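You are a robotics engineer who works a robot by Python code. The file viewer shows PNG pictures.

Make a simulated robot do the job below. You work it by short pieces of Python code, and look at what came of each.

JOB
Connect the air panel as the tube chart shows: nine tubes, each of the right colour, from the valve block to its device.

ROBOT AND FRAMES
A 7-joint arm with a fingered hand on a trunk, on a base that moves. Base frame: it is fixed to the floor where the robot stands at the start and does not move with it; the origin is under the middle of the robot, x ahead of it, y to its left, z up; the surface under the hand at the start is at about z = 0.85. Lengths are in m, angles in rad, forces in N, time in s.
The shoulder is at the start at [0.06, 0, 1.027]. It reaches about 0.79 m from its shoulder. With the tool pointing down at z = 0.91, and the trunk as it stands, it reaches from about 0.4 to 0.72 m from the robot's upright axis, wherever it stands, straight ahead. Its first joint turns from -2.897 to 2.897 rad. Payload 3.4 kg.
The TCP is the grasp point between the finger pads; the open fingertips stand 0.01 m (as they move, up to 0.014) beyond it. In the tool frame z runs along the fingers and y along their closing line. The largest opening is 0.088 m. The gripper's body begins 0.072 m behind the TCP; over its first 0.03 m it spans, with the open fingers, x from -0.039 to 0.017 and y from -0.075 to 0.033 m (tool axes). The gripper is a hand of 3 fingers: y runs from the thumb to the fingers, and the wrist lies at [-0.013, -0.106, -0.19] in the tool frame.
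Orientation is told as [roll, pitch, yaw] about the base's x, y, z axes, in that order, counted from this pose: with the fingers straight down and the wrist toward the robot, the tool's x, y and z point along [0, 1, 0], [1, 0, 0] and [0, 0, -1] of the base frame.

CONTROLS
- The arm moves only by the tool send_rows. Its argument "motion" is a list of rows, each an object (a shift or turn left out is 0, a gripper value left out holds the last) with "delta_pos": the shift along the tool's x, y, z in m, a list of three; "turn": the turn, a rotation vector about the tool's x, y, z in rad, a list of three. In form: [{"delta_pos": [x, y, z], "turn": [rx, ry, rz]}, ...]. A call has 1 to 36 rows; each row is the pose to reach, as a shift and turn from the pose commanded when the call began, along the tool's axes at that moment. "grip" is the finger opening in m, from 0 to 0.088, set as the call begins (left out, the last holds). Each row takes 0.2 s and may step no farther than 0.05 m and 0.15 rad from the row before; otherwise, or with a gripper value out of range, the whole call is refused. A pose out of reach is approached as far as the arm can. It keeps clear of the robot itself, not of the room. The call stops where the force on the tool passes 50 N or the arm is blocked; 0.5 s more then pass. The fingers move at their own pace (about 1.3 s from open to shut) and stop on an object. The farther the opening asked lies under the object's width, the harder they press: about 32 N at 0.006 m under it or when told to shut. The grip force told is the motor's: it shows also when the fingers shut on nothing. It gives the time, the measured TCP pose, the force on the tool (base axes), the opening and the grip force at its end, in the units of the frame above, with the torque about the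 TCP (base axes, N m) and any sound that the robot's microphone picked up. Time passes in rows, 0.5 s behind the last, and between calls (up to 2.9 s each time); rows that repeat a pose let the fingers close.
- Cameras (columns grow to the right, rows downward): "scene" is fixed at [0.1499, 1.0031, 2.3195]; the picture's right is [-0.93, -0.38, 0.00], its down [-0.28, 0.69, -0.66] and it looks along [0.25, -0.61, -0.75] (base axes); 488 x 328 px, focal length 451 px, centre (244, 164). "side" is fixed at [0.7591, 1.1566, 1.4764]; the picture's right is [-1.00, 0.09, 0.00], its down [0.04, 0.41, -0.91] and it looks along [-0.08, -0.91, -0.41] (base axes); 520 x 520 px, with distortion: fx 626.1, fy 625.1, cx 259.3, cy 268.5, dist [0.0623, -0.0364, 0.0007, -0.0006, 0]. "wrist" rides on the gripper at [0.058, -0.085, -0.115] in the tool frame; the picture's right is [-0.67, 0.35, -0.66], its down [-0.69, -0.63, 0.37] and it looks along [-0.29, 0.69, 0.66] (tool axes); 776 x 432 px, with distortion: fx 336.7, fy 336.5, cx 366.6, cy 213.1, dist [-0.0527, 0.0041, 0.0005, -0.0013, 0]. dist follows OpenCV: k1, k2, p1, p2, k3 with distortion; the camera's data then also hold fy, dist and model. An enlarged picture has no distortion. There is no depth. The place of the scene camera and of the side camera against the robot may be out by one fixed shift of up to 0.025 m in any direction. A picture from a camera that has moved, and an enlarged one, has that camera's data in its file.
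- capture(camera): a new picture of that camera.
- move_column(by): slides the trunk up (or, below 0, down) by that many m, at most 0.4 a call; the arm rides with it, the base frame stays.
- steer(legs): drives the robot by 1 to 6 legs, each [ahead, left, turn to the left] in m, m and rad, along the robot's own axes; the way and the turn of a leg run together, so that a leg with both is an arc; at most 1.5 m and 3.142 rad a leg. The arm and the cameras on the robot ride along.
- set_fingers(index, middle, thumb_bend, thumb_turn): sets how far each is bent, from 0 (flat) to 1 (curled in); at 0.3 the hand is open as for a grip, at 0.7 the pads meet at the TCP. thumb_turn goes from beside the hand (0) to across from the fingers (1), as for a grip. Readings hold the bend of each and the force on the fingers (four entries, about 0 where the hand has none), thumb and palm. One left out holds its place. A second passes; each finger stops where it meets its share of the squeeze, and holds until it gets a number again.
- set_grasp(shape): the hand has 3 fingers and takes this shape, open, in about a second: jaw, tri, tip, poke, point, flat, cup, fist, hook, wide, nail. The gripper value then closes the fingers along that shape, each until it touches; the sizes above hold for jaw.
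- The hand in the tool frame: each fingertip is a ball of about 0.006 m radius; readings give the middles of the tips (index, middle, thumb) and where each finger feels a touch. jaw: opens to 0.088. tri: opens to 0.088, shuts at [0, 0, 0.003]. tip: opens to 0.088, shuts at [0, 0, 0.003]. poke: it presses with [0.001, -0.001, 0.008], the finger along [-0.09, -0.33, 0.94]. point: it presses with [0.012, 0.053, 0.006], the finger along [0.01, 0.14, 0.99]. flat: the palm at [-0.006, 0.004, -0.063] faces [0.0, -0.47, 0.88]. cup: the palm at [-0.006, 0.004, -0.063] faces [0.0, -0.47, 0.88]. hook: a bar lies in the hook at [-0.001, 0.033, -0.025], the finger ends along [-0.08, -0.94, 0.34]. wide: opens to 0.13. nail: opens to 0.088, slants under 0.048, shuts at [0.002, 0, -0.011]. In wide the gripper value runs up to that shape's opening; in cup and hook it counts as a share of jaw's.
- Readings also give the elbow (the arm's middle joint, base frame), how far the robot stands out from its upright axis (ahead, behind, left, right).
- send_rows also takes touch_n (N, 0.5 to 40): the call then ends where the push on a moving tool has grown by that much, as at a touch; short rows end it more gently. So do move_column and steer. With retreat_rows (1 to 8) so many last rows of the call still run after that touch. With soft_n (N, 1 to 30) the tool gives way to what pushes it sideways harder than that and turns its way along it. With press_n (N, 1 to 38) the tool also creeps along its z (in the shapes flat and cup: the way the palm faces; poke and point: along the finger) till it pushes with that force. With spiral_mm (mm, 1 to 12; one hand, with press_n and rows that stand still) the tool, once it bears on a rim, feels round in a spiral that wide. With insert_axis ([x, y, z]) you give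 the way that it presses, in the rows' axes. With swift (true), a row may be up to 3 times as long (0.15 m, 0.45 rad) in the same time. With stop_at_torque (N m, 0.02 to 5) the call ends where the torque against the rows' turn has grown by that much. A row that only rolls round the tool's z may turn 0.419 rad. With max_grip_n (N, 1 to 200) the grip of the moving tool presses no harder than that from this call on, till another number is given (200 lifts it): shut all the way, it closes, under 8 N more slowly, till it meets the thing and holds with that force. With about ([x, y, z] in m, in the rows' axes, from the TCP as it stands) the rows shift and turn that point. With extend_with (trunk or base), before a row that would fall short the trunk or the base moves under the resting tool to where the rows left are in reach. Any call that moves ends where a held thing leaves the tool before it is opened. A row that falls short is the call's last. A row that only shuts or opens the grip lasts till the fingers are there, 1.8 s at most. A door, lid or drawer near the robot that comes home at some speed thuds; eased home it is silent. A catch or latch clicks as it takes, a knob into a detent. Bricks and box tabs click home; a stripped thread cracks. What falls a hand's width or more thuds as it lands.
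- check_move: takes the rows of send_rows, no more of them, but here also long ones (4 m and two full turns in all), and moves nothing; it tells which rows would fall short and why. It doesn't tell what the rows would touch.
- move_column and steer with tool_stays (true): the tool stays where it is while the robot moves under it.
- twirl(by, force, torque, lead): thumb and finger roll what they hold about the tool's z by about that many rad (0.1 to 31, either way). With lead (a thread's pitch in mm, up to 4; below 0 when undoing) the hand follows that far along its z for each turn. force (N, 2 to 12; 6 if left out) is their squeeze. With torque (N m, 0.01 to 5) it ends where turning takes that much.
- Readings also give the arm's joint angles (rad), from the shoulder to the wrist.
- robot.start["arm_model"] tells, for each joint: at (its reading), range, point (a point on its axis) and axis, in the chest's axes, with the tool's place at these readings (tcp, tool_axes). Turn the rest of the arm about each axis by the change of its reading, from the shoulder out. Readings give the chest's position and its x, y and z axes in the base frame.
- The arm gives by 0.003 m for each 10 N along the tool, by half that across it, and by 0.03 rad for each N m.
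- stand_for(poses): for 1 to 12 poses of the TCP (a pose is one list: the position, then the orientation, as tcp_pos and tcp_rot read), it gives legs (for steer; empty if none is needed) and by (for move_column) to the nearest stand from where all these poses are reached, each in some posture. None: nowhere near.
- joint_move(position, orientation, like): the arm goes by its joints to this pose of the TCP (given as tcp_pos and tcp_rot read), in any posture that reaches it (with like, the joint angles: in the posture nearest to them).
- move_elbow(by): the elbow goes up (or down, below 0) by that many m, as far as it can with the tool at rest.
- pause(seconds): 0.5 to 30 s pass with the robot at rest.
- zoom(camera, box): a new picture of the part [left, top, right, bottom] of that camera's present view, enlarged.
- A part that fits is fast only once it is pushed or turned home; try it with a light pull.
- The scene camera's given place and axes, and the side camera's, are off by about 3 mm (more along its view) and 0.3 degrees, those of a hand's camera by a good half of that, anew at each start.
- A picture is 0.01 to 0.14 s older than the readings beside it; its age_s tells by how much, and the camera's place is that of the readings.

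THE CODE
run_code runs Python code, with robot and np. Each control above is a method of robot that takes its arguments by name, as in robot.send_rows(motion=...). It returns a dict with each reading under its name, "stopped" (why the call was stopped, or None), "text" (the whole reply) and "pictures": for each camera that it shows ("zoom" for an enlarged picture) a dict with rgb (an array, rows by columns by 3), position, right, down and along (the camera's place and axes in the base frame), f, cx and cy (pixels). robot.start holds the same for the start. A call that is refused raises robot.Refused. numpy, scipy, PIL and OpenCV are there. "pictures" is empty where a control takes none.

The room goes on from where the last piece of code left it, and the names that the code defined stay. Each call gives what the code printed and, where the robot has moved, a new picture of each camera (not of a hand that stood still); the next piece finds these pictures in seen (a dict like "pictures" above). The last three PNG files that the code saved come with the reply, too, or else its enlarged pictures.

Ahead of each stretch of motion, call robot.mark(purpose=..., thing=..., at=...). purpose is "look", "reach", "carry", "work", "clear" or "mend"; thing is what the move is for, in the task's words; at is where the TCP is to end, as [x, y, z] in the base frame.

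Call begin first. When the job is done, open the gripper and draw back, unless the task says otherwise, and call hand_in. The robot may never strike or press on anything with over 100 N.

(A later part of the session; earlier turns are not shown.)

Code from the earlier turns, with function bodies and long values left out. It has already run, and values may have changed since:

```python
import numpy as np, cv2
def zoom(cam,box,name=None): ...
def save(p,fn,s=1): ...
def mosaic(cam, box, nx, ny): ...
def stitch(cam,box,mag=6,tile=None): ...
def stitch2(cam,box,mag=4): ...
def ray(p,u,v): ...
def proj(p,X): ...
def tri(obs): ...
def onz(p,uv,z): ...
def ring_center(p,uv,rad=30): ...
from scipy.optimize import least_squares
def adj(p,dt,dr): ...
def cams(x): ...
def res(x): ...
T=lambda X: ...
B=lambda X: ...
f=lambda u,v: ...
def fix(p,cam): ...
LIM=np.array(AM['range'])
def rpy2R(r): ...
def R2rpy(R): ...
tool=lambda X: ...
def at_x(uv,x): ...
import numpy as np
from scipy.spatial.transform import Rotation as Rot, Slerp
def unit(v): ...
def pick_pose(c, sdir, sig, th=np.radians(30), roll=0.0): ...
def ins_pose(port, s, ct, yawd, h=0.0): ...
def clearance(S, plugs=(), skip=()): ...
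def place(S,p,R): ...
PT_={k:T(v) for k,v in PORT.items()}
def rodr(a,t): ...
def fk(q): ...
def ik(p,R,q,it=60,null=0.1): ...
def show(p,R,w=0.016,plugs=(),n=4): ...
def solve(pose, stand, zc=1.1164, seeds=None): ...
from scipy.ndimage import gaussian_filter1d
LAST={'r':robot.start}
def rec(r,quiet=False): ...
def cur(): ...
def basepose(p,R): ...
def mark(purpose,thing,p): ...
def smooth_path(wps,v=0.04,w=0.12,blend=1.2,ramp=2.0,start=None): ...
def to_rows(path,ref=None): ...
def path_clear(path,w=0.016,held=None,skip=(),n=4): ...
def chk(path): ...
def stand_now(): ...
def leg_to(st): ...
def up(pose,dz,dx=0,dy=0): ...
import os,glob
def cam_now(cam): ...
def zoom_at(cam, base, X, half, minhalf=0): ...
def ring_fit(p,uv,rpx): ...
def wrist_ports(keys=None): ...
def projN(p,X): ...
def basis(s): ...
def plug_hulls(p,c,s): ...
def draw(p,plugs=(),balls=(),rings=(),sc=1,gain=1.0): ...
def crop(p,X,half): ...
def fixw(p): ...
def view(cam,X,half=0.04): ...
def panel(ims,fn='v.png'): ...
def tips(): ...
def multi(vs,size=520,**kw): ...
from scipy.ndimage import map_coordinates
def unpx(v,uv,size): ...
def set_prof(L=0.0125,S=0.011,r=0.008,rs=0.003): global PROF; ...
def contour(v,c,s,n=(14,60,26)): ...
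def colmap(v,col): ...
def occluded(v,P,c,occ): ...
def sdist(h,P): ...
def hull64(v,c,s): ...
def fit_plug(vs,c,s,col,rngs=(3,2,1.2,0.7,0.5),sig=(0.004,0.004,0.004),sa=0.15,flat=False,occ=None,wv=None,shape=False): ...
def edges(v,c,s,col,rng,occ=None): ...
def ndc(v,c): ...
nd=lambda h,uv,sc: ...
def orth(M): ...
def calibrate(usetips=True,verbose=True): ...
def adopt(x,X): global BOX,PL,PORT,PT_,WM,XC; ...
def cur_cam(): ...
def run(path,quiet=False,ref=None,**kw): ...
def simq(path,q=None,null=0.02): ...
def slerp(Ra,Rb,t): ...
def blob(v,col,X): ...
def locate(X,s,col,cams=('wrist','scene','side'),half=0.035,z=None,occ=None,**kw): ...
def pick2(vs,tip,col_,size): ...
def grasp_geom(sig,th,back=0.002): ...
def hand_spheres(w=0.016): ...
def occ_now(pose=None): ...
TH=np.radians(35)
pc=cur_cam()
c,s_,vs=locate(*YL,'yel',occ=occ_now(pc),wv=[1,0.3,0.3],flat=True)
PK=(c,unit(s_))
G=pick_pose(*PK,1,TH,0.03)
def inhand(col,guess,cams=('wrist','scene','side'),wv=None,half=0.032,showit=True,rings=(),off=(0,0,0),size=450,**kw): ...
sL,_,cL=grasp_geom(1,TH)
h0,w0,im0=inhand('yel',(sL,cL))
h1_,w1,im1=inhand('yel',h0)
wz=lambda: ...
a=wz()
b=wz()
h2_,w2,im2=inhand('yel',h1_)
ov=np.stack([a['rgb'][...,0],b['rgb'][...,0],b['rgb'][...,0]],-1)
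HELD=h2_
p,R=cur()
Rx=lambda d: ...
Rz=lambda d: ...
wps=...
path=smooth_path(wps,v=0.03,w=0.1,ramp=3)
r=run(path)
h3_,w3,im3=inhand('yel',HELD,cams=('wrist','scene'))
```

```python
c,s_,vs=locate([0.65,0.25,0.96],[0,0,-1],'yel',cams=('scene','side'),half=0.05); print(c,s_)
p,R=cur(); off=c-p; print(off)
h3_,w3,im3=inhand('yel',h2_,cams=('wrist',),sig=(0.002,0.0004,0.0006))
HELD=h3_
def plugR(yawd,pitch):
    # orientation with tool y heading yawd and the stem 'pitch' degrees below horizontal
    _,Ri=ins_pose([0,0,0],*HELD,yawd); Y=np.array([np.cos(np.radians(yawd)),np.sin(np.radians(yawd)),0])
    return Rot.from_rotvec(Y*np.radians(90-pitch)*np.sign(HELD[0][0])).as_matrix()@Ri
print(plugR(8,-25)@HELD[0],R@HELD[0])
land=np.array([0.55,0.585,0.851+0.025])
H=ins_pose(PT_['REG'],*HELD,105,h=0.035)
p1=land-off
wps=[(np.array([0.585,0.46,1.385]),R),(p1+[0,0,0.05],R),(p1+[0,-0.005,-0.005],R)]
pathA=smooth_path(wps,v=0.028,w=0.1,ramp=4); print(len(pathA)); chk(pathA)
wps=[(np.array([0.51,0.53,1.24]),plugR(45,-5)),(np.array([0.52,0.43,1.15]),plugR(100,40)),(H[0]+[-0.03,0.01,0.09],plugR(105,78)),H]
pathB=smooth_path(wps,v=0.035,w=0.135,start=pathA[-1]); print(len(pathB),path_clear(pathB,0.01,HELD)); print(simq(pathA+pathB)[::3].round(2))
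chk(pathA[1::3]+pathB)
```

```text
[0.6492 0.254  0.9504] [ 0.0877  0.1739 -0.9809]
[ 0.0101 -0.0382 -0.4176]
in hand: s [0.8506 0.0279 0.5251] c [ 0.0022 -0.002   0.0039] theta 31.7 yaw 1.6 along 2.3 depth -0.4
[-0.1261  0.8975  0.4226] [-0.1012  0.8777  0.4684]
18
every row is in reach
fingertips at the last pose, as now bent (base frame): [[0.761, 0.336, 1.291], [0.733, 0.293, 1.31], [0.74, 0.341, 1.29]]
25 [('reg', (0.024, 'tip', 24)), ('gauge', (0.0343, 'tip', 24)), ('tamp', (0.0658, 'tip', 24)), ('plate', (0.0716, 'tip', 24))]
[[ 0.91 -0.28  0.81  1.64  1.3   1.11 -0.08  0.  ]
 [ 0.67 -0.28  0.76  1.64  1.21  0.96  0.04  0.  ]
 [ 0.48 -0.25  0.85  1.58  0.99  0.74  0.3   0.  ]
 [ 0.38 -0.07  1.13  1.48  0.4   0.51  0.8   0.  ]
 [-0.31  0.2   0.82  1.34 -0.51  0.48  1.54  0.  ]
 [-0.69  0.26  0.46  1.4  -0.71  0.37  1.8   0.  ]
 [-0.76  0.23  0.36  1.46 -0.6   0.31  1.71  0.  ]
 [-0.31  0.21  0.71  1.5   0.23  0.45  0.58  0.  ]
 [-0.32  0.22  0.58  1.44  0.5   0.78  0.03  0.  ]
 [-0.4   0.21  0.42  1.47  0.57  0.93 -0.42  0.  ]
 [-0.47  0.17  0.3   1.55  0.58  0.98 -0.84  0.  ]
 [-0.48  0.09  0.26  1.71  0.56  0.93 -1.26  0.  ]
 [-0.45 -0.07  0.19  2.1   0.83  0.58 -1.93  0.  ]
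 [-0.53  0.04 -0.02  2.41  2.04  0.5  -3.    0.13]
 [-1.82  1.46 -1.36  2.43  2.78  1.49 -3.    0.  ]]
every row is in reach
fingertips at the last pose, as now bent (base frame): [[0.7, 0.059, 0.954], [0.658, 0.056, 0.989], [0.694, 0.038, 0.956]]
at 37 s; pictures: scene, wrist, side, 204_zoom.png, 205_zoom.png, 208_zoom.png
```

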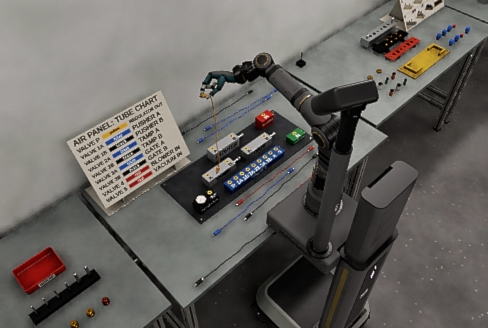

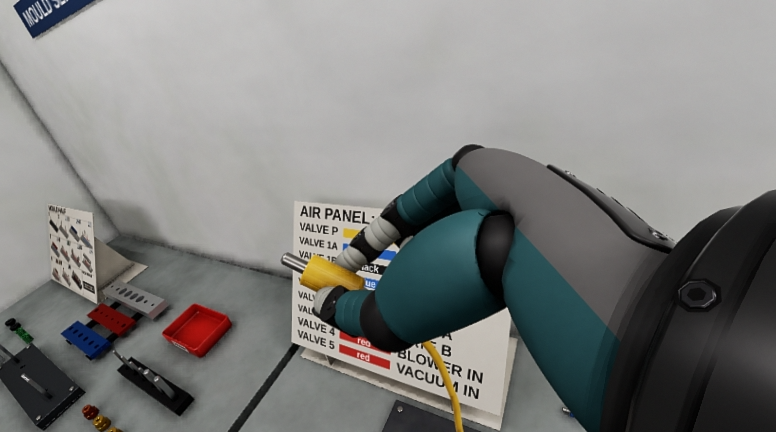

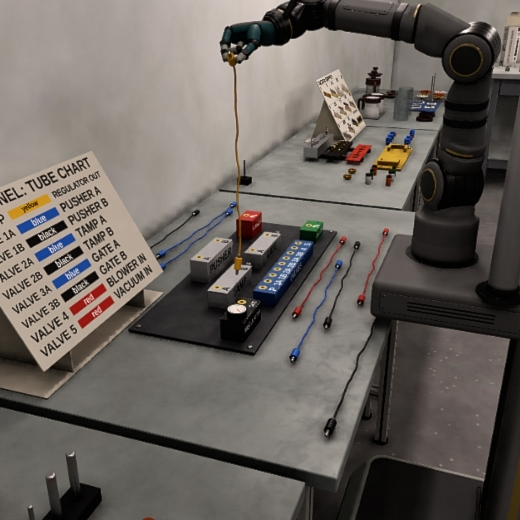

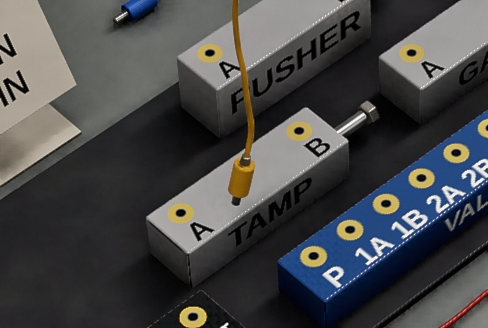

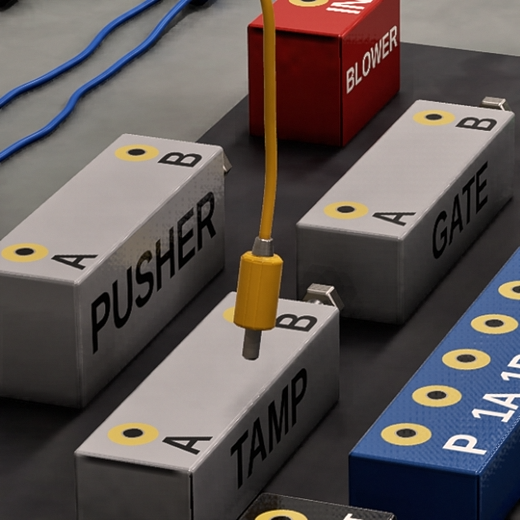

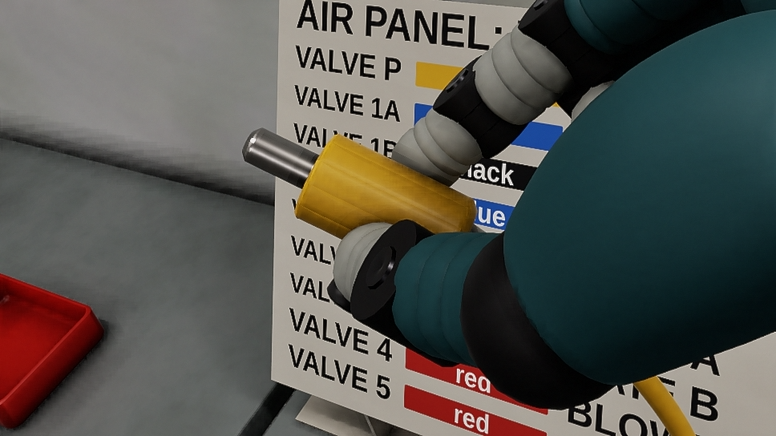

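```python
def chest(): 
    st=stand_now(); return np.array([st[0],st[1],LAST['r']['chest position'][2]]),Rot.from_euler('z',st[2]).as_matrix()
def fkT(q):
    o,Rb=chest(); p,R,pts,_=fk(q); return o+Rb@p,Rb@R,pts@Rb.T+o
def ik_fix3(pose,q,q3,stand=None):
    if stand is None: o,Rb=chest()
    else: o=np.array([stand[0],stand[1],1.117]); Rb=Rot.from_euler('z',stand[2]).as_matrix()
    p=Rb.T@(pose[0]-o); R=Rb.T@pose[1]; q=np.array(q,float); q[2]=q3; ii=[0,1,3,4,5,6]
    for _ in range(60):
        pc,Rc,pts,axs=fk(q); e=np.r_[p-pc,0.25*Rot.from_matrix(R@Rc.T).as_rotvec()]
        if np.linalg.norm(e)<5e-5: break
        J=np.r_[np.cross(axs,pc-pts).T,0.25*axs.T][:,ii]; dq=J.T@np.linalg.solve(J@J.T+2e-5*np.eye(6),e); dq*=min(1,0.4/np.abs(dq).max()); q[ii]+=dq; q=np.clip(q,LIM[:,0],LIM[:,1])
    return q,np.linalg.norm(e)
def postures(pose,q3s=(0,),stand=None):
    st=stand_now() if stand is None else stand
    w=Rot.from_euler('z',-st[2]).as_matrix()@(pose[0]+pose[1]@[-0.013,-0.106,-0.19]-[st[0],st[1],0])-[0.061,0,0]; out=[]
    for q3 in q3s:
        for q5,q6,q7 in((0,0.6,0),(0,-0.6,0),(1.5,0.6,-1.5),(-1.5,0.6,1.5),(1.2,-0.6,-1.5),(-1.2,-0.6,-1),(-1.5,-0.6,1.5)):
            q,e=ik_fix3(pose,[-np.arctan2(w[1],w[0])+0.6*q3,0.7,q3,1.5,q5,q6,q7],q3,stand)
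            if e<3e-4 and not any(np.abs(q-o).max()<0.05 for o in out): out.append(q)
    return out
def jpath(qa,qb,n=12): return [fkT(qa+(qb-qa)*t)[:2] for t in np.linspace(0,1,n+1)[1:]]
mid=(np.array([0.53,0.42,1.15]),plugR(95,45))
wps=[(np.array([0.51,0.53,1.24]),plugR(45,-5)),mid]
pathB=smooth_path(wps,v=0.035,w=0.135,start=pathA[-1])
qm=simq(pathA+pathB)[-1,:7]; H=ins_pose(PT_['REG'],*HELD,105,h=0.05)
for q in postures(H,(0,0.3,-0.3)): print(q.round(2))
q=[q for q in postures(H,(0,)) if q[5]<0][0]
for p_,R_ in jpath(qm,q,8): print(p_,R_@HELD[0])
mark('mend','yellow tube, lay its loose end on the bench',pathA[-1][0])
r=run(pathA,max_grip_n=11)
mark('carry','yellow tube to REGULATOR OUT',PT_['REG']+[0,0,0.016])
pathB=smooth_path(wps,v=0.035,w=0.135); r=run(pathB)
h4_,w4,im4=inhand('yel',HELD,cams=('wrist',),sig=(0.002,0.0004,0.0006))
panel(im4+multi([view('side',[0.55,0.48,1.0],0.2),view('scene',[0.55,0.48,1.0],0.2)],550))
```

```text
[-0.45  0.3   0.    2.44 -0.7  -0.79 -0.96]
[-0.15  0.31  0.3   2.44 -0.68 -0.74 -1.04]
[-0.75  0.31 -0.3   2.44 -0.71 -0.84 -0.87]
[0.5769 0.394  1.1113] [-0.608  -0.0422 -0.7928]
[0.6149 0.3677 1.0802] [-0.4943 -0.0551 -0.8676]
[0.6431 0.3454 1.0555] [-0.373  -0.0852 -0.9239]
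[0.6606 0.3299 1.0351] [-0.2535 -0.1151 -0.9605]
[0.6666 0.3224 1.0172] [-0.1457 -0.1291 -0.9809]
[0.66   0.3222 1.0004] [-0.0603 -0.1164 -0.9914]
[0.6404 0.3273 0.9844] [-0.0083 -0.0726 -0.9973]
[0.608  0.3351 0.9706] [-0. -0. -1.]
t 42.0 stop stopped in row 16: the held thing left the tool; the commanded pose is now the measured one | tcp [0.5439 0.6069 1.335 ] F [ 0.8 -0.8 -0.1] w 0.0 gf 0.0 | chest z 1.1173 q [-0.64  0.25  0.51  1.3  -0.56  0.45  1.63]
   err mm [  4.  -11.3  46.4] mrad [0. 0. 0.]
t 45.9 stop None | tcp [0.5299 0.4217 1.1505] F [-0.3  0.3  0.6] w 0.0 gf 10.8 | chest z 1.1161 q [ 0.65  0.32  1.59  1.77  0.    0.78 -0.92]
   err mm [-0.1  1.7  0.5] mrad [ 7.  -2.2 -1. ]
in hand: s [0.8522 0.0222 0.5227] c [ 0.0022 -0.002   0.0039] theta 31.5 yaw 1.3 along 2.3 depth -0.4
at 46 s; pictures: scene, wrist, side, v.png
```

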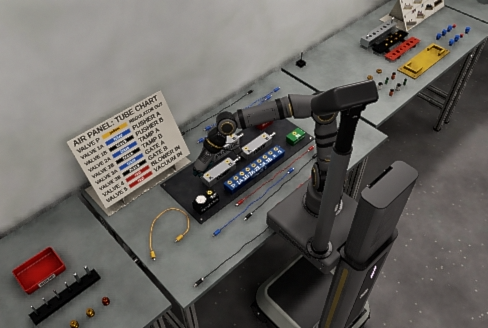

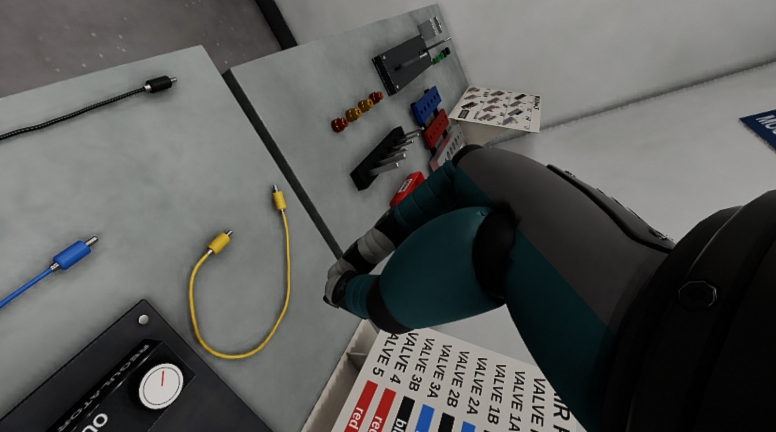

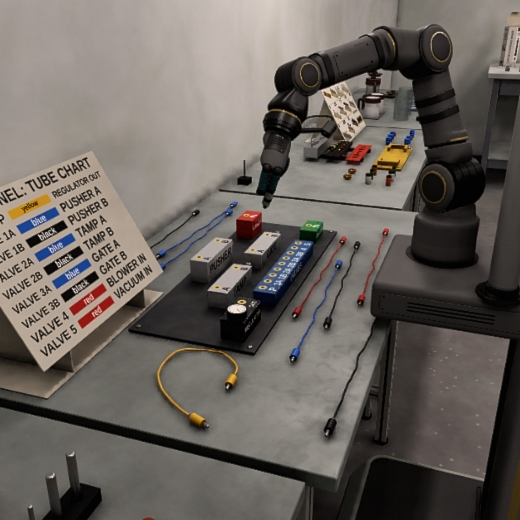

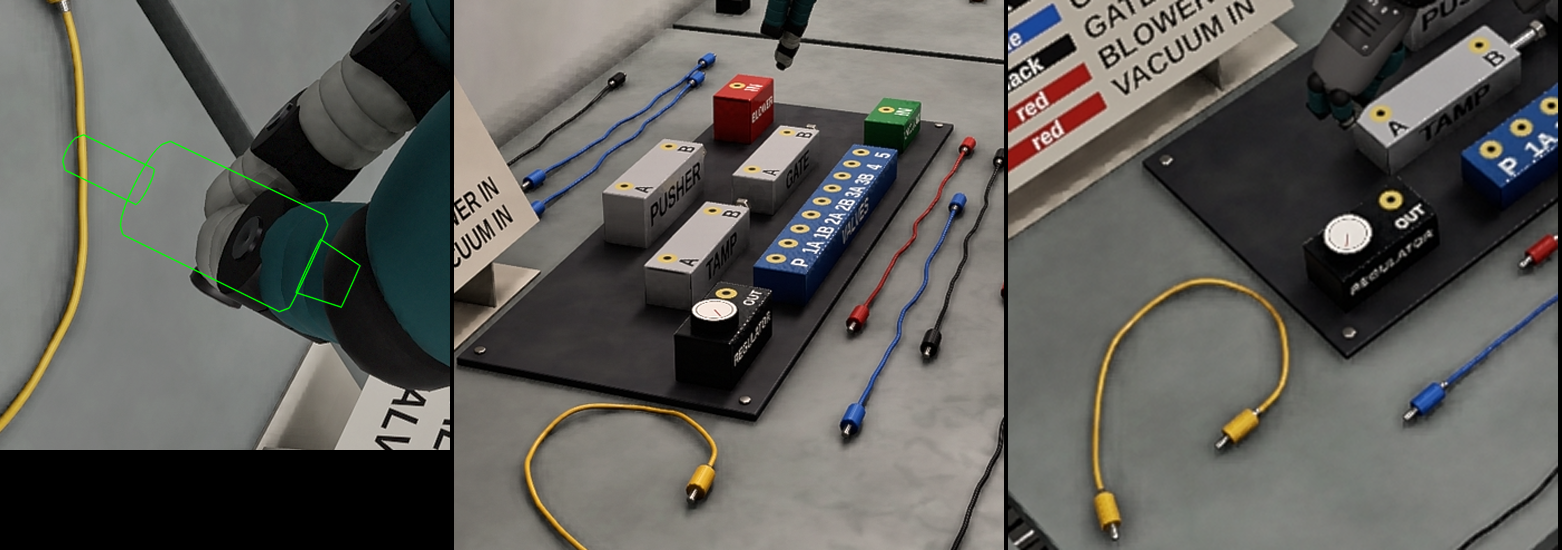

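```python
def run(path,quiet=False,ref=None,ok=None,**kw):
    assert len(path)<=36,len(path)
    r=rec(robot.send_rows(motion=to_rows(path,ref),**kw),quiet); p,R=cur()
    if not quiet: print('   err mm',((p-path[-1][0])*1000).round(1),'mrad',(Rot.from_matrix(R@path[-1][1].T).as_rotvec()*1000).round(1))
    if r['stopped'] and not('touch_n' in kw and 'as much as was asked' in r['stopped']) and not ok: raise RuntimeError(r['stopped'])
    return r
sc_=fix(cam_now('scene'),'scene')
gA=T(onz(sc_,(180,237),0.858)); gB=T(onz(sc_,(153,255),0.858)); print(gA,gB)
cA,sA,vA=locate(gA,[-0.1,1,0],'yel',z=0.8585,sa=0.4); cB,sB,vB=locate(gB,[-0.8,0.6,0],'yel',z=0.8585,sa=0.4); print(cA,sA,cB,sB)
panel(multi(vA,260,plugs=[(cA,sA)])+multi(vB,260,plugs=[(cB,sB)]))
sA[2]=0; TH=np.radians(35); G=pick_pose(cA,sA,1,TH,0.03); sL,_,cL=grasp_geom(1,TH); HELD=(sL,cL+[0.001,-0.002,0])
for st in (None,(0.16,0.2,0)):
    print('stand',st)
    for nm,ps in(('pickA',G),('REG',ins_pose(PT_['REG'],*HELD,100,h=0.02)),('pickB',pick_pose(cB,sB,1,TH,0.03)),('P',ins_pose(PT_['P'],*HELD,100,h=0.02))):
        print(nm,[q.round(2).tolist() for q in postures(ps,(-0.5,0,0.5),st)])
```

```text
[0.5541 0.5334 0.858 ] [0.5615 0.6538 0.858 ]
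[0.552 0.538 0.859] [-0.0555  0.9984 -0.0103] [0.5623 0.6551 0.8585] [-0.9233  0.384   0.0074]
stand None
pickA [[-1.47, 0.91, -0.5, 1.86, 0.21, -0.34, 1.22], [-1.02, 0.82, 0.0, 1.86, 0.59, -0.46, 0.51], [-1.03, 0.82, 0.0, 1.86, -2.55, 0.46, -2.64], [-0.58, 0.91, 0.5, 1.86, 0.71, -0.65, 0.06]]
REG [[-0.99, 0.44, -0.5, 2.42, -0.57, -0.9, -0.78], [-0.49, 0.39, 0.0, 2.42, -0.54, -0.81, -0.99], [0.01, 0.44, 0.5, 2.42, -0.48, -0.72, -1.22]]
pickB []
P [[-0.63, 0.42, -0.5, 2.56, -0.88, -1.1, -0.86], [-0.11, 0.37, 0.0, 2.56, -0.91, -0.96, -0.99], [0.41, 0.42, 0.5, 2.56, -0.92, -0.82, -1.13]]
stand (0.16, 0.2, 0)
pickA [[-1.24, 0.78, -0.5, 2.18, -0.14, -0.62, 1.33], [-0.74, 0.69, 0.0, 2.18, 0.07, -0.61, 0.81], [-0.24, 0.78, 0.5, 2.18, 0.26, -0.66, 0.31]]
REG [[-0.52, 0.44, -0.5, 2.43, -1.02, -1.07, -0.75], [-0.02, 0.39, 0.0, 2.43, -1.07, -0.92, -0.86], [0.48, 0.44, 0.5, 2.43, -1.1, -0.76, -0.97]]
pickB [[-0.91, 1.27, -0.5, 1.07, 1.64, 1.11, -1.19], [-0.91, 1.26, -0.5, 1.08, -1.5, -1.11, 1.95], [-0.64, 1.2, 0.0, 1.08, 1.18, 0.88, -1.15], [-0.64, 1.2, 0.0, 1.08, -1.96, -0.88, 1.99], [-0.36, 1.26, 0.5, 1.08, 0.61, 0.71, -0.95], [-0.36, 1.26, 0.5, 1.08, -2.53, -0.71, 2.19]]
P [[-0.15, 0.51, -0.5, 2.4, -1.33, -1.24, -0.8], [0.36, 0.45, 0.0, 2.4, -1.44, -1.03, -0.84], [0.86, 0.51, 0.5, 2.4, -1.55, -0.82, -0.86]]
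at 46 s; pictures: v.png
```

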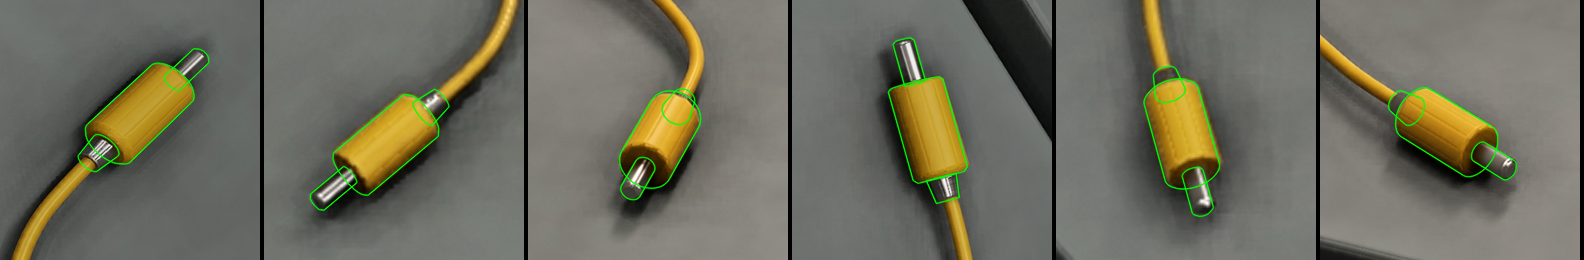

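```python
def jmove(pose,q,w=0.016,held=None,minc=0.008,skip=()):
    qa=np.array(LAST['r']['joint angles']); jp=jpath(qa,q,16); pcw=path_clear(jp[1:],w,held,skip); print('jmove',q.round(2),pcw[:3])
    assert pcw[0][1][0]>minc,'too close'
    bp,br=basepose(*pose); r=rec(robot.joint_move(position=bp,orientation=br,like=[float(x) for x in q]))
    print('   err mm',((cur()[0]-pose[0])*1000).round(1))
    if r['stopped']: raise RuntimeError(r['stopped'])
    return r
def drive(st):
    r=rec(robot.steer(legs=[leg_to(st)])); print('stand',stand_now())
    if r['stopped']: raise RuntimeError(r['stopped'])
mark('mend','yellow tube, pick it up again',G[0])
drive((0.14,0.22,0))
hov=up(G,0.04); qs=[q for q in postures(hov,(0,)) if q[5]<0]; print(qs)
jmove(hov,qs[0])
pc=cur_cam()
c,s_,vs=locate(cA,sA,'yel',z=0.8585,occ=occ_now(pc),wv=[1,0.3,0.3],flat=True); print(c,s_)
panel(multi(vs,350,plugs=[(c,s_)],gain=1.3))
```

```text
t 47.5 stop None | tcp [0.4806 0.5581 1.1514] F [-0.1  0.2  0.1] w 0.0 gf 10.8 | chest z 1.1162 q [ 0.64  0.32  1.59  1.76  0.    0.79 -0.92]
stand [ 0.1405  0.2147 -0.0002]
[array([-0.666 ,  0.5467,  0.    ,  2.2046, -0.0408, -0.4923,  0.8566])]
jmove [-0.67  0.55  0.    2.2  -0.04 -0.49  0.86] [('table', (0.0416, 'tip', 14)), ('reg', (0.0747, 'palm', 14)), ('gauge', (0.0749, 'palm', 14))]
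t 50.6 stop None | tcp [0.5538 0.5354 0.9007] F [-0.3 -0.6  0.2] w 0.0 gf 10.6 | chest z 1.116 q [-0.63  0.55  0.03  2.2  -0.03 -0.49  0.83]
   err mm [ 1.7  1.2 -0.7]
[0.5529 0.5375 0.8586] [-0.0554  0.9985 -0.0004]
at 51 s; pictures: scene, wrist, side, v.png
```

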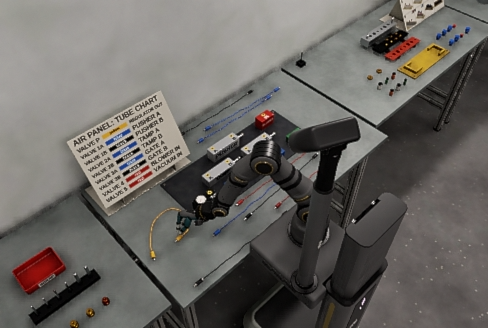

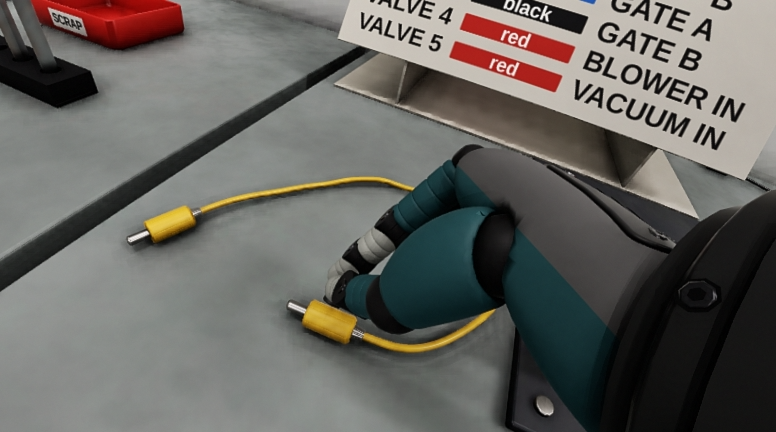

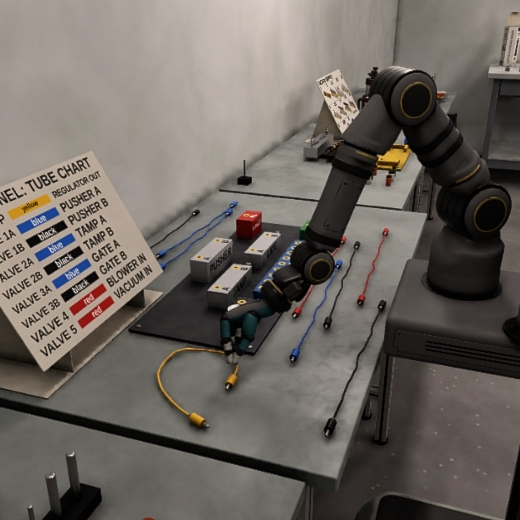

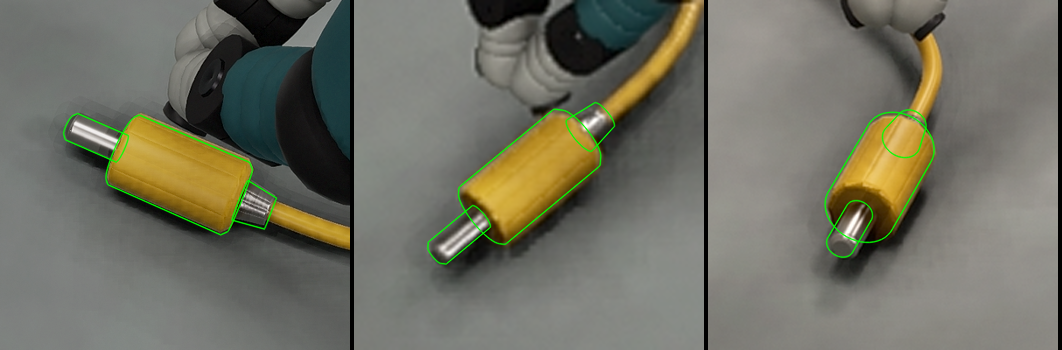

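```python
def grasp_geom(sig,th,back=0.002):
    s=np.array([sig*np.cos(th),0,np.sin(th)]); g=np.array([-sig*np.sin(th),0,np.cos(th)])
    return s,g,np.array([0.0005,-0.0012,0.003])+back*s
def fingers():
    r=LAST['r']; print('   tips',r['fingertips'][::2],'touch',r.get('touch'),r['finger forces'])
def descend_close(G,pc,force=4,lift=0.0007,grip=0.027):
    d=pc[0]-G[0]; n=max(2,int(np.ceil((d[2]-0.005)/0.005)))
    path=[]
    for i in range(1,n+1):
        t=i/n; k=min(1,1.6*t); path.append((G[0]+[d[0]*(1-k),d[1]*(1-k),0.005+(d[2]-0.005)*(1-t)],slerp(pc[1],G[1],k)))
    path+=[up(G,dz) for dz in(0.003,0.0015,0.0005,-0.0005,-0.0015,-0.0025,-0.0035,-0.0045,-0.0055)]
    kw={} if abs(LAST['r']['gripper_width']-grip)<0.005 else {'grip':grip}
    r=run(path,ref=pc,touch_n=1.5,**kw); fingers(); pc=cur_cam(); print('   at',pc[0]-G[0])
    p,R=cur(); r=run([(p+[0,0,lift],R)],grip=0.0,max_grip_n=force); fingers()
    return r
s_[2]=0; PK=(c,unit(s_)); G=pick_pose(*PK,1,TH,0.03); sL,_,cL=grasp_geom(1,TH)
r=descend_close(G,pc)
h0,w0,im0=inhand('yel',(sL,cL),wv=[1,0.5,0.5])
WZ=[wz()]
panel(im0)
```

```text
t 53.8 stop stopped in row 14: the force on the tool changed by as much as was asked; the commanded pose now lies on the row's line, as far along as the tool got | tcp [0.5527 0.5342 0.8613] F [0.  0.2 0.1] w 0.0253 gf 0.0 | chest z 1.116 q [-0.62  0.7   0.04  2.15 -0.04 -0.59  0.82]
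   err mm [-1.6  0.8  6. ] mrad [-1.8 -1.1  5.2]
   tips [[-0.0001, 0.0192, 0.0032], [0.0, -0.0197, 0.0028]] touch None [0.0, 0.0, 0.0, 0.1, 0.0, 0.0]
   at [-0.0018  0.0011  0.0005]
t 55.1 stop None | tcp [0.5527 0.5341 0.8614] F [-0.3  0.2  0.4] w 0.0086 gf 3.6 | chest z 1.116 q [-0.62  0.7   0.04  2.15 -0.04 -0.59  0.82]
   err mm [-0.  -0.1 -0.6] mrad [0. 0. 0.]
   tips [[-0.0001, 0.0119, 0.0037], [-0.0001, -0.0108, 0.003]] touch [[-0.0002, 0.0079, 0.0039], None, [-0.0006, -0.0076, 0.0035]] [4.7, 0.1, 0.0, 0.1, 4.9, 0.0]
in hand: s [0.7869 0.0173 0.6169] c [ 0.0022 -0.0001  0.0037] theta 38.1 yaw 1.0 along 2.2 depth -0.8
at 55 s; pictures: scene, wrist, side, v.png
```

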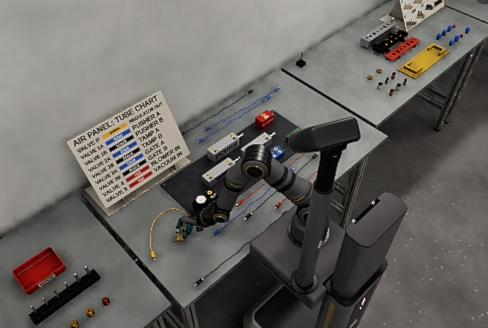

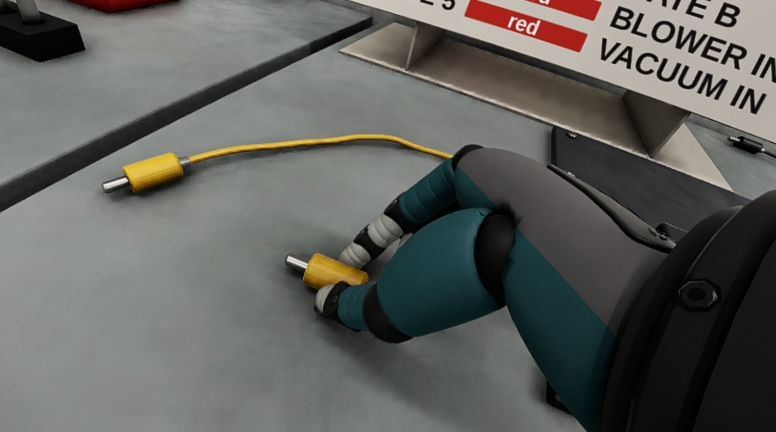

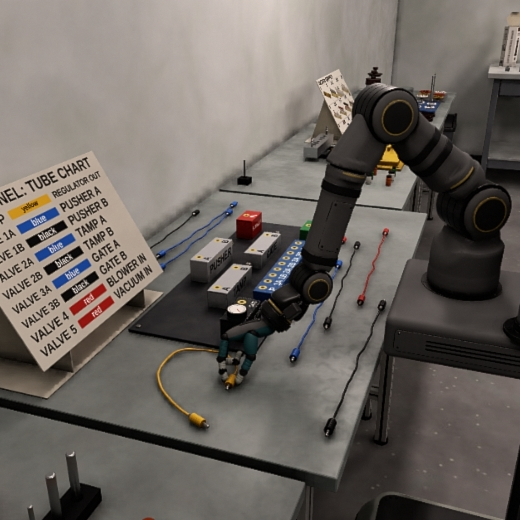

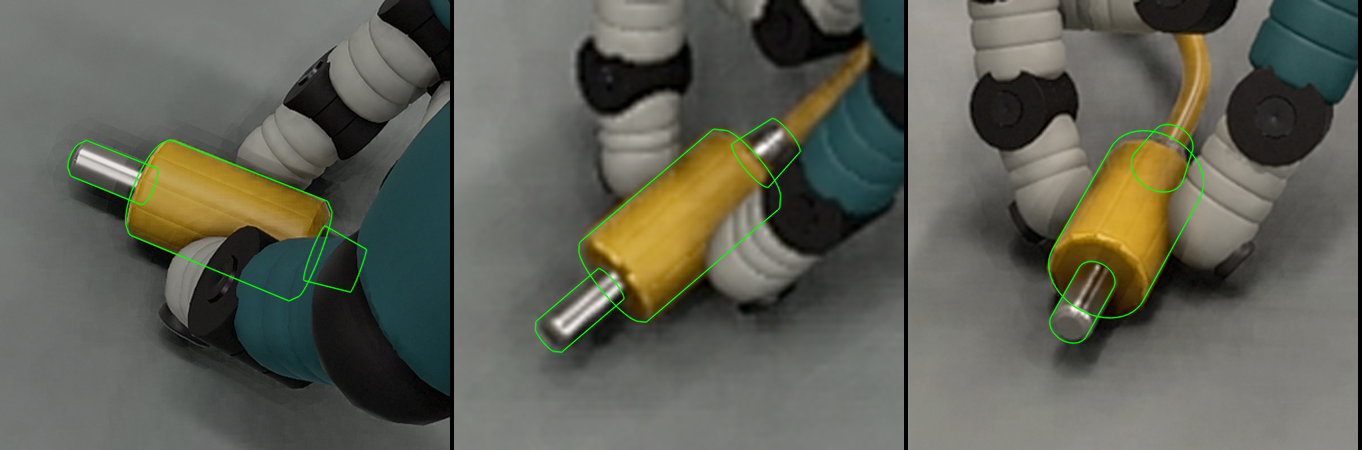

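```python
HELD=(unit([h0[0][0],0,h0[0][2]]),h0[1]); p,R=cur()
H=ins_pose(PT_['REG'],*HELD,100,h=0.024)
wps=[(p+[0,-0.01,0.06],slerp(R,H[1],0.12)),(np.array([0.575,0.42,1.0]),slerp(R,H[1],0.65)),up(H,0.04),H]
path=smooth_path(wps,v=0.035,w=0.14,blend=0.9); print(len(path),path_clear(path[1:],0.01,HELD)); chk(path); print(simq(path)[::3].round(2))
mark('carry','yellow tube to REGULATOR OUT',ins_pose(PT_['REG'],*HELD,100)[0])
r=run(path); fingers(); WZ.append(wz())
h1_,w1,im1=inhand('yel',h0,wv=[1,0.7,0.7],rings=[PT_['REG']],off=(0,0,-0.015),half=0.04,size=520)
print(w1, 'tip',w1[0]+w1[1]*0.025-PT_['REG'])
panel(im1,'a.png'); panel([np.stack([WZ[-2]['rgb'][...,0],WZ[-1]['rgb'][...,0],WZ[-1]['rgb'][...,0]],-1)],'b.png')
```

```text
18 [('reg', (0.013, 'tip', 16)), ('gauge', (0.029, 'tip', 16)), ('table', (0.0302, 'tip', 0)), ('plate', (0.0606, 'tip', 16))]
every row is in reach
fingertips at the last pose, as now bent (base frame): [[0.699, 0.057, 0.943], [0.664, 0.051, 0.978], [0.692, 0.035, 0.944]]
[[-0.64  0.66  0.02  2.17 -0.04 -0.58  0.79  0.  ]
 [-0.68  0.41 -0.07  2.28 -0.18 -0.5   0.56  0.  ]
 [-0.64  0.28 -0.14  2.36 -0.44 -0.53  0.34  0.  ]
 [-0.56  0.16 -0.2   2.41 -0.76 -0.57  0.15  0.  ]
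 [-0.45  0.15 -0.27  2.42 -1.06 -0.7  -0.1   0.  ]
 [-0.29  0.27 -0.3   2.36 -1.26 -0.89 -0.47  0.  ]]
t 59.2 stop None | tcp [0.6093 0.3317 0.9459] F [-0.2 -0.6 -0.4] w 0.0085 gf 4.3 | chest z 1.1169 q [-0.35  0.43 -0.4   2.33 -1.19 -0.99 -0.61]
   err mm [ 0.2 -1.8  1.1] mrad [ 0.5  3.1 -2.6]
   tips [[-0.0001, 0.0119, 0.0037], [0.0003, -0.01, 0.0035]] touch [[0.0, 0.0085, 0.0039], None, [0.0001, -0.0062, 0.0039]] [4.5, 0.1, 0.1, 0.1, 4.6, 0.1]
in hand: s [0.8621 0.0092 0.5066] c [0.0021 0.0005 0.0046] theta 30.4 yaw 0.5 along 2.6 depth 0.3
(array([0.6105, 0.3354, 0.9405]), array([-0.138 , -0.0138, -0.9903])) tip [-0.0036  0.0014  0.012 ]
at 59 s; pictures: scene, wrist, side, a.png, b.png
```

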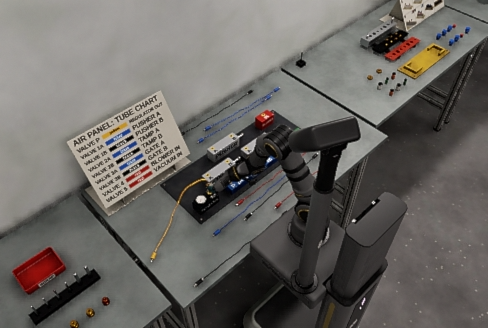

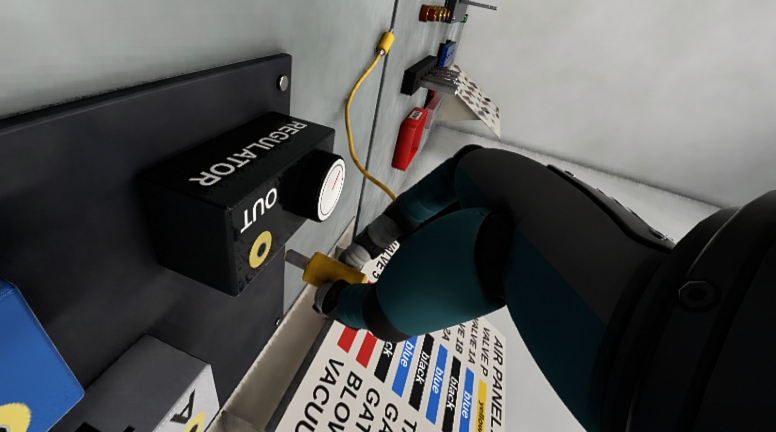

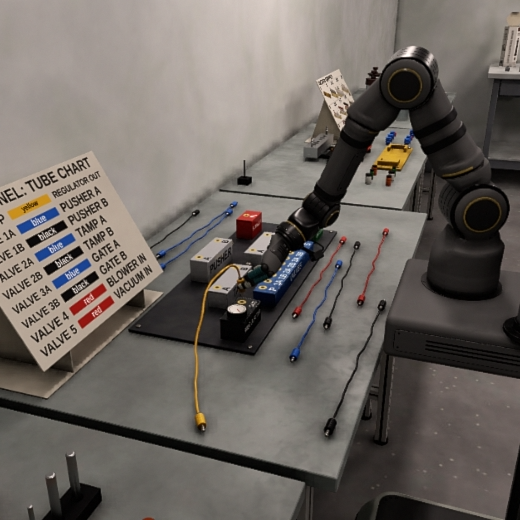

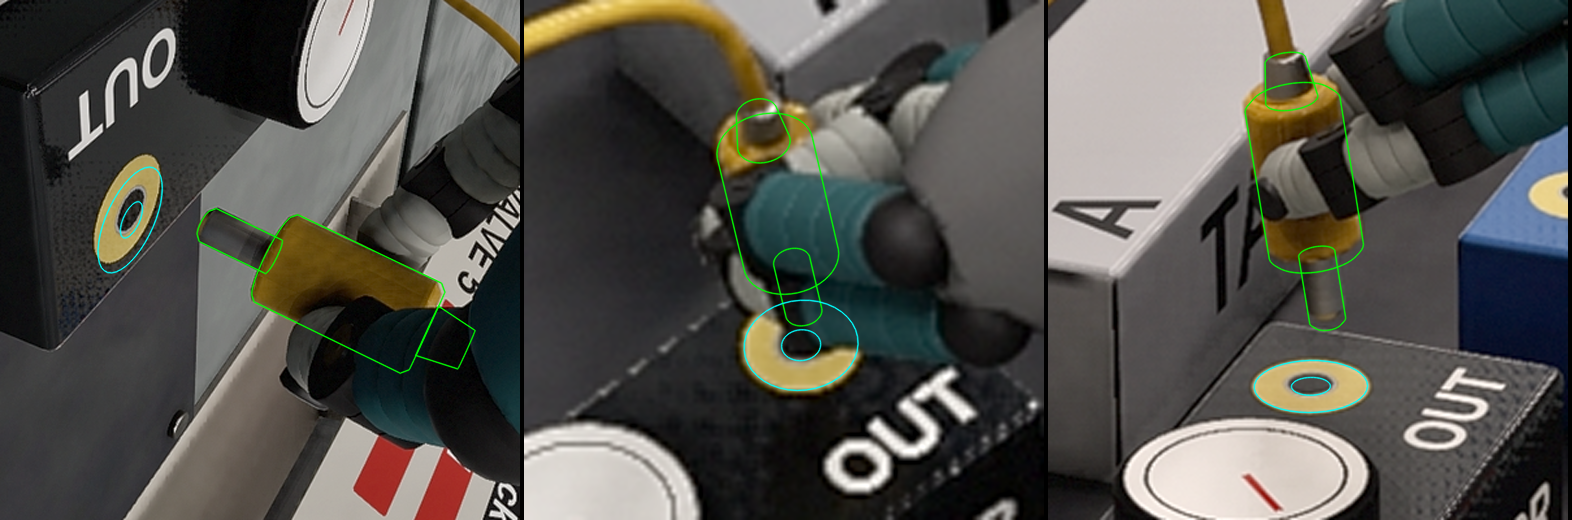

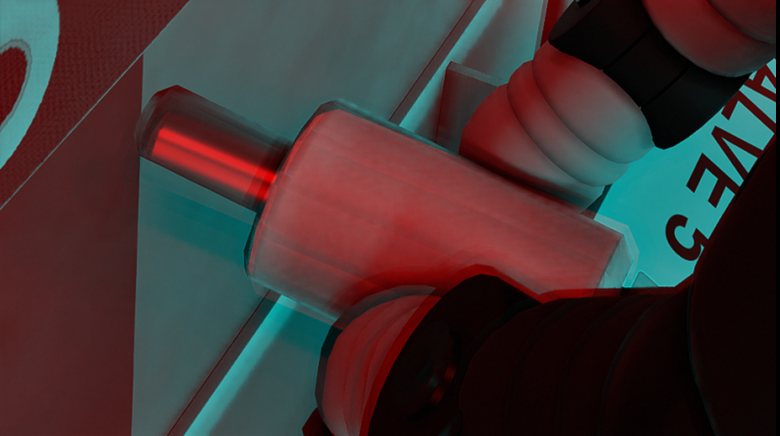

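```python
def ringmask(v):
    im=cv2.GaussianBlur(v['rgb'].astype(np.float32),(0,0),0.7); R,G,Bc=im[...,0],im[...,1],im[...,2]
    return np.clip((np.minimum(R,G*1.25)-Bc)/70,-0.5,1)
def ring_align(v,port,occ=None,rr=0.0088):
    t=np.linspace(0,2*np.pi,72,endpoint=False); U=np.c_[np.cos(t),np.sin(t),0*t]; X=B(port); mm=v['f']/((X-v['position'])@v['along'])*0.001
    P=projN(v,X+rr*U); Tn=np.roll(P,-1,0)-np.roll(P,1,0); N=np.c_[Tn[:,1],-Tn[:,0]]; N/=np.linalg.norm(N,axis=1)[:,None]; N*=np.sign(((P-P.mean(0))*N).sum(1))[:,None]
    m=ringmask(v); sh=np.zeros(2); gr=0; ok=~occluded(v,P,port,occ)
    for rng in(2.5,1.2,0.6):
        s=np.linspace(-rng,rng,61)*mm; xy=(P+sh)[:,None]+s[None,:,None]*N[:,None]
        pr=map_coordinates(m,[xy[...,1],xy[...,0]],order=1,mode='nearest'); g=-gaussian_filter1d(pr,max(0.15*mm,0.6)/(s[1]-s[0]),axis=1,order=1,mode='nearest')/(s[1]-s[0])*max(0.4*mm,2)
        i=g.argmax(1); w=(g.max(1)>0.12)&ok&(i>0)&(i<60)
        if w.sum()<18: return v,None
        d=s[i]; so=least_squares(lambda x:np.r_[(N[w]@x[:2]+x[2]-d[w])/mm,x[2]/mm*2,x[:2]/mm*0.1],np.zeros(3),loss='cauchy',f_scale=0.15); sh+=so.x[:2]
    q=dict(v); q['cx']=v['cx']+sh[0]; q['cy']=v['cy']+sh[1]
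    return q,(np.round(sh/mm,2).tolist(),int(w.sum()))
def at_port(k,col,guess,cams=('wrist','scene','side'),wv=(1,0.6,1),size=520,half=0.036,rngs=(2,1.2,0.7,0.5),fn='v.png'):
    pc=cur_cam(); p,R=pc; c=p+R@guess[1]; s=R@guess[0]; port=PT_[k]; occ=occ_now(pc); vs=[]
    for cm in cams:
        v=view(cm,(c+port)/2+[0,0,0.004],half); q,info=ring_align(v,port,occ); print('   ring',cm,info,end=';')
        if cm=='wrist' and info is not None:
            z=(B(port)-v['position'])@v['along']; dv=-T(v['right']*(q['cx']-v['cx'])+v['down']*(q['cy']-v['cy']))*z/v['f']; c=c+dv; occ[:,:3]+=dv
        vs.append(q if cm=='wrist' else v)
    c,s=fit_plug(vs,c,s,col,occ=occ,wv=list(wv),sa=0.2,rngs=rngs,sig=(0.002,)*3)
    tip=c+s*0.025; st=R.T@s
    print('\n   tip-port mm',((tip-port)*1e3).round(1),'axis',s.round(3),'theta %.1f yaw %.1f'%(np.degrees(np.arctan2(st[2],abs(st[0]))),np.degrees(np.arcsin(st[1]))),'c in tool',(R.T@(c-p)*1e3).round(1))
    panel(multi(vs,size,plugs=[(c,s)],rings=[port],gain=1.5),fn)
    return pc,c,s
for f_ in('a.png','b.png'): os.remove(f_)
M=at_port('REG','yel',h1_)
```

```text
ring wrist ([-0.44, -1.71], 72);   ring scene None;   ring side ([-0.02, 0.01], 72);
   tip-port mm [-2.8  0.2 13.1] axis [-0.138 -0.016 -0.99 ] theta 30.4 yaw 0.4 c in tool [ 0.8 -0.7  4.4]
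at 59 s; pictures: v.png
```

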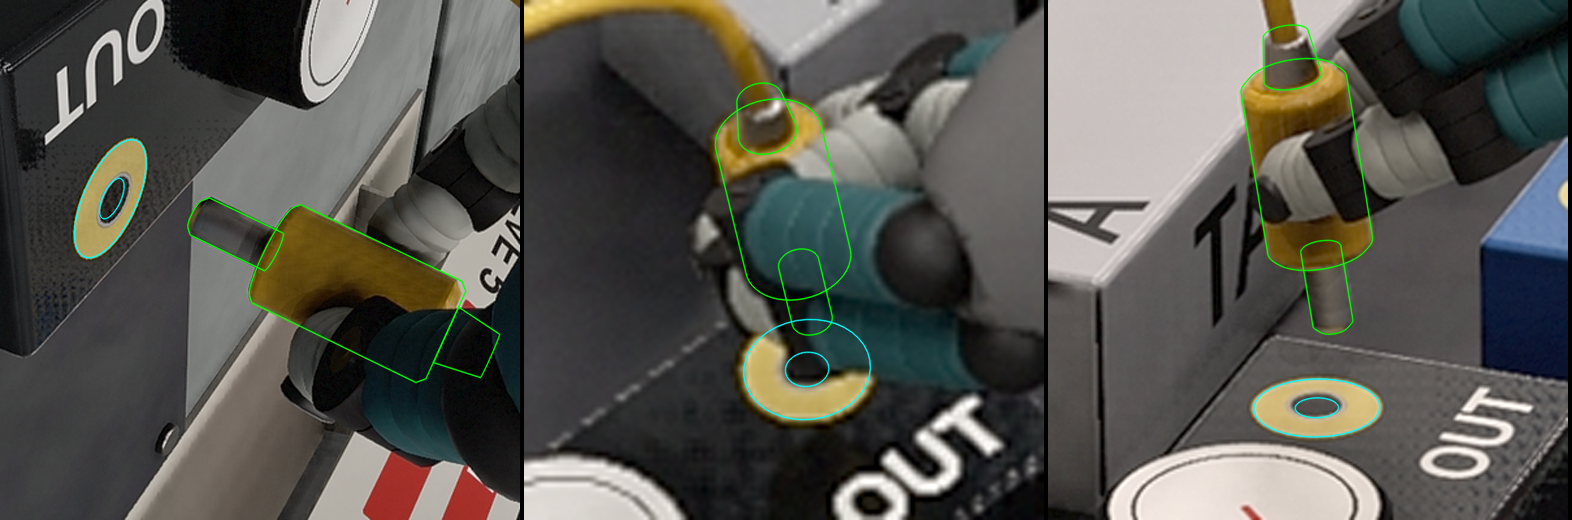

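```python
def aligned(M,k,tipz,bias=(0,0,0)):
    (p,R),c,s=M; tip=c+s*0.025; ax=np.cross(s,[0,0,-1.]); dR=Rot.from_rotvec(unit(ax)*np.arcsin(np.linalg.norm(ax))).as_matrix()
    return PT_[k]+[0,0,tipz]+np.array(bias)+dR@(p-tip),dR@R
def held_of(M): (p,R),c,s=M; return R.T@s,R.T@(c-p)
A=aligned(M,'REG',0.002); pc=M[0]
path=[((pc[0]+aligned(M,'REG',0.008)[0])/2,slerp(pc[1],A[1],0.55)),aligned(M,'REG',0.006),A]
r=run(path,ref=pc); fingers()
M=at_port('REG','yel',held_of(M))
```

```text
t 60.3 stop None | tcp [0.6091 0.3322 0.9334] F [ 0.2 -0.  -1.1] w 0.0085 gf 3.4 | chest z 1.1169 q [-0.32  0.52 -0.37  2.37 -1.01 -1.14 -0.87]
   err mm [ 1.9 -1.6 -0.4] mrad [-1.9  0.2  1.4]
   tips [[-0.0001, 0.0119, 0.0037], [-0.0004, -0.0103, 0.0027]] touch [[-0.0005, 0.0077, 0.0045], None, [-0.0004, -0.0064, 0.0039]] [4.7, 0.0, 0.1, 0.1, 4.9, 0.0]
   ring wrist ([-0.31, -1.57], 71);   ring scene None;   ring side ([0.15, 0.07], 66);
   tip-port mm [ 2.4 -1.6  2.2] axis [ 0.014 -0.061 -0.998] theta 30.7 yaw -3.2 c in tool [-0.1  0.   5.6]
at 60 s; pictures: scene, wrist, side, v.png
```

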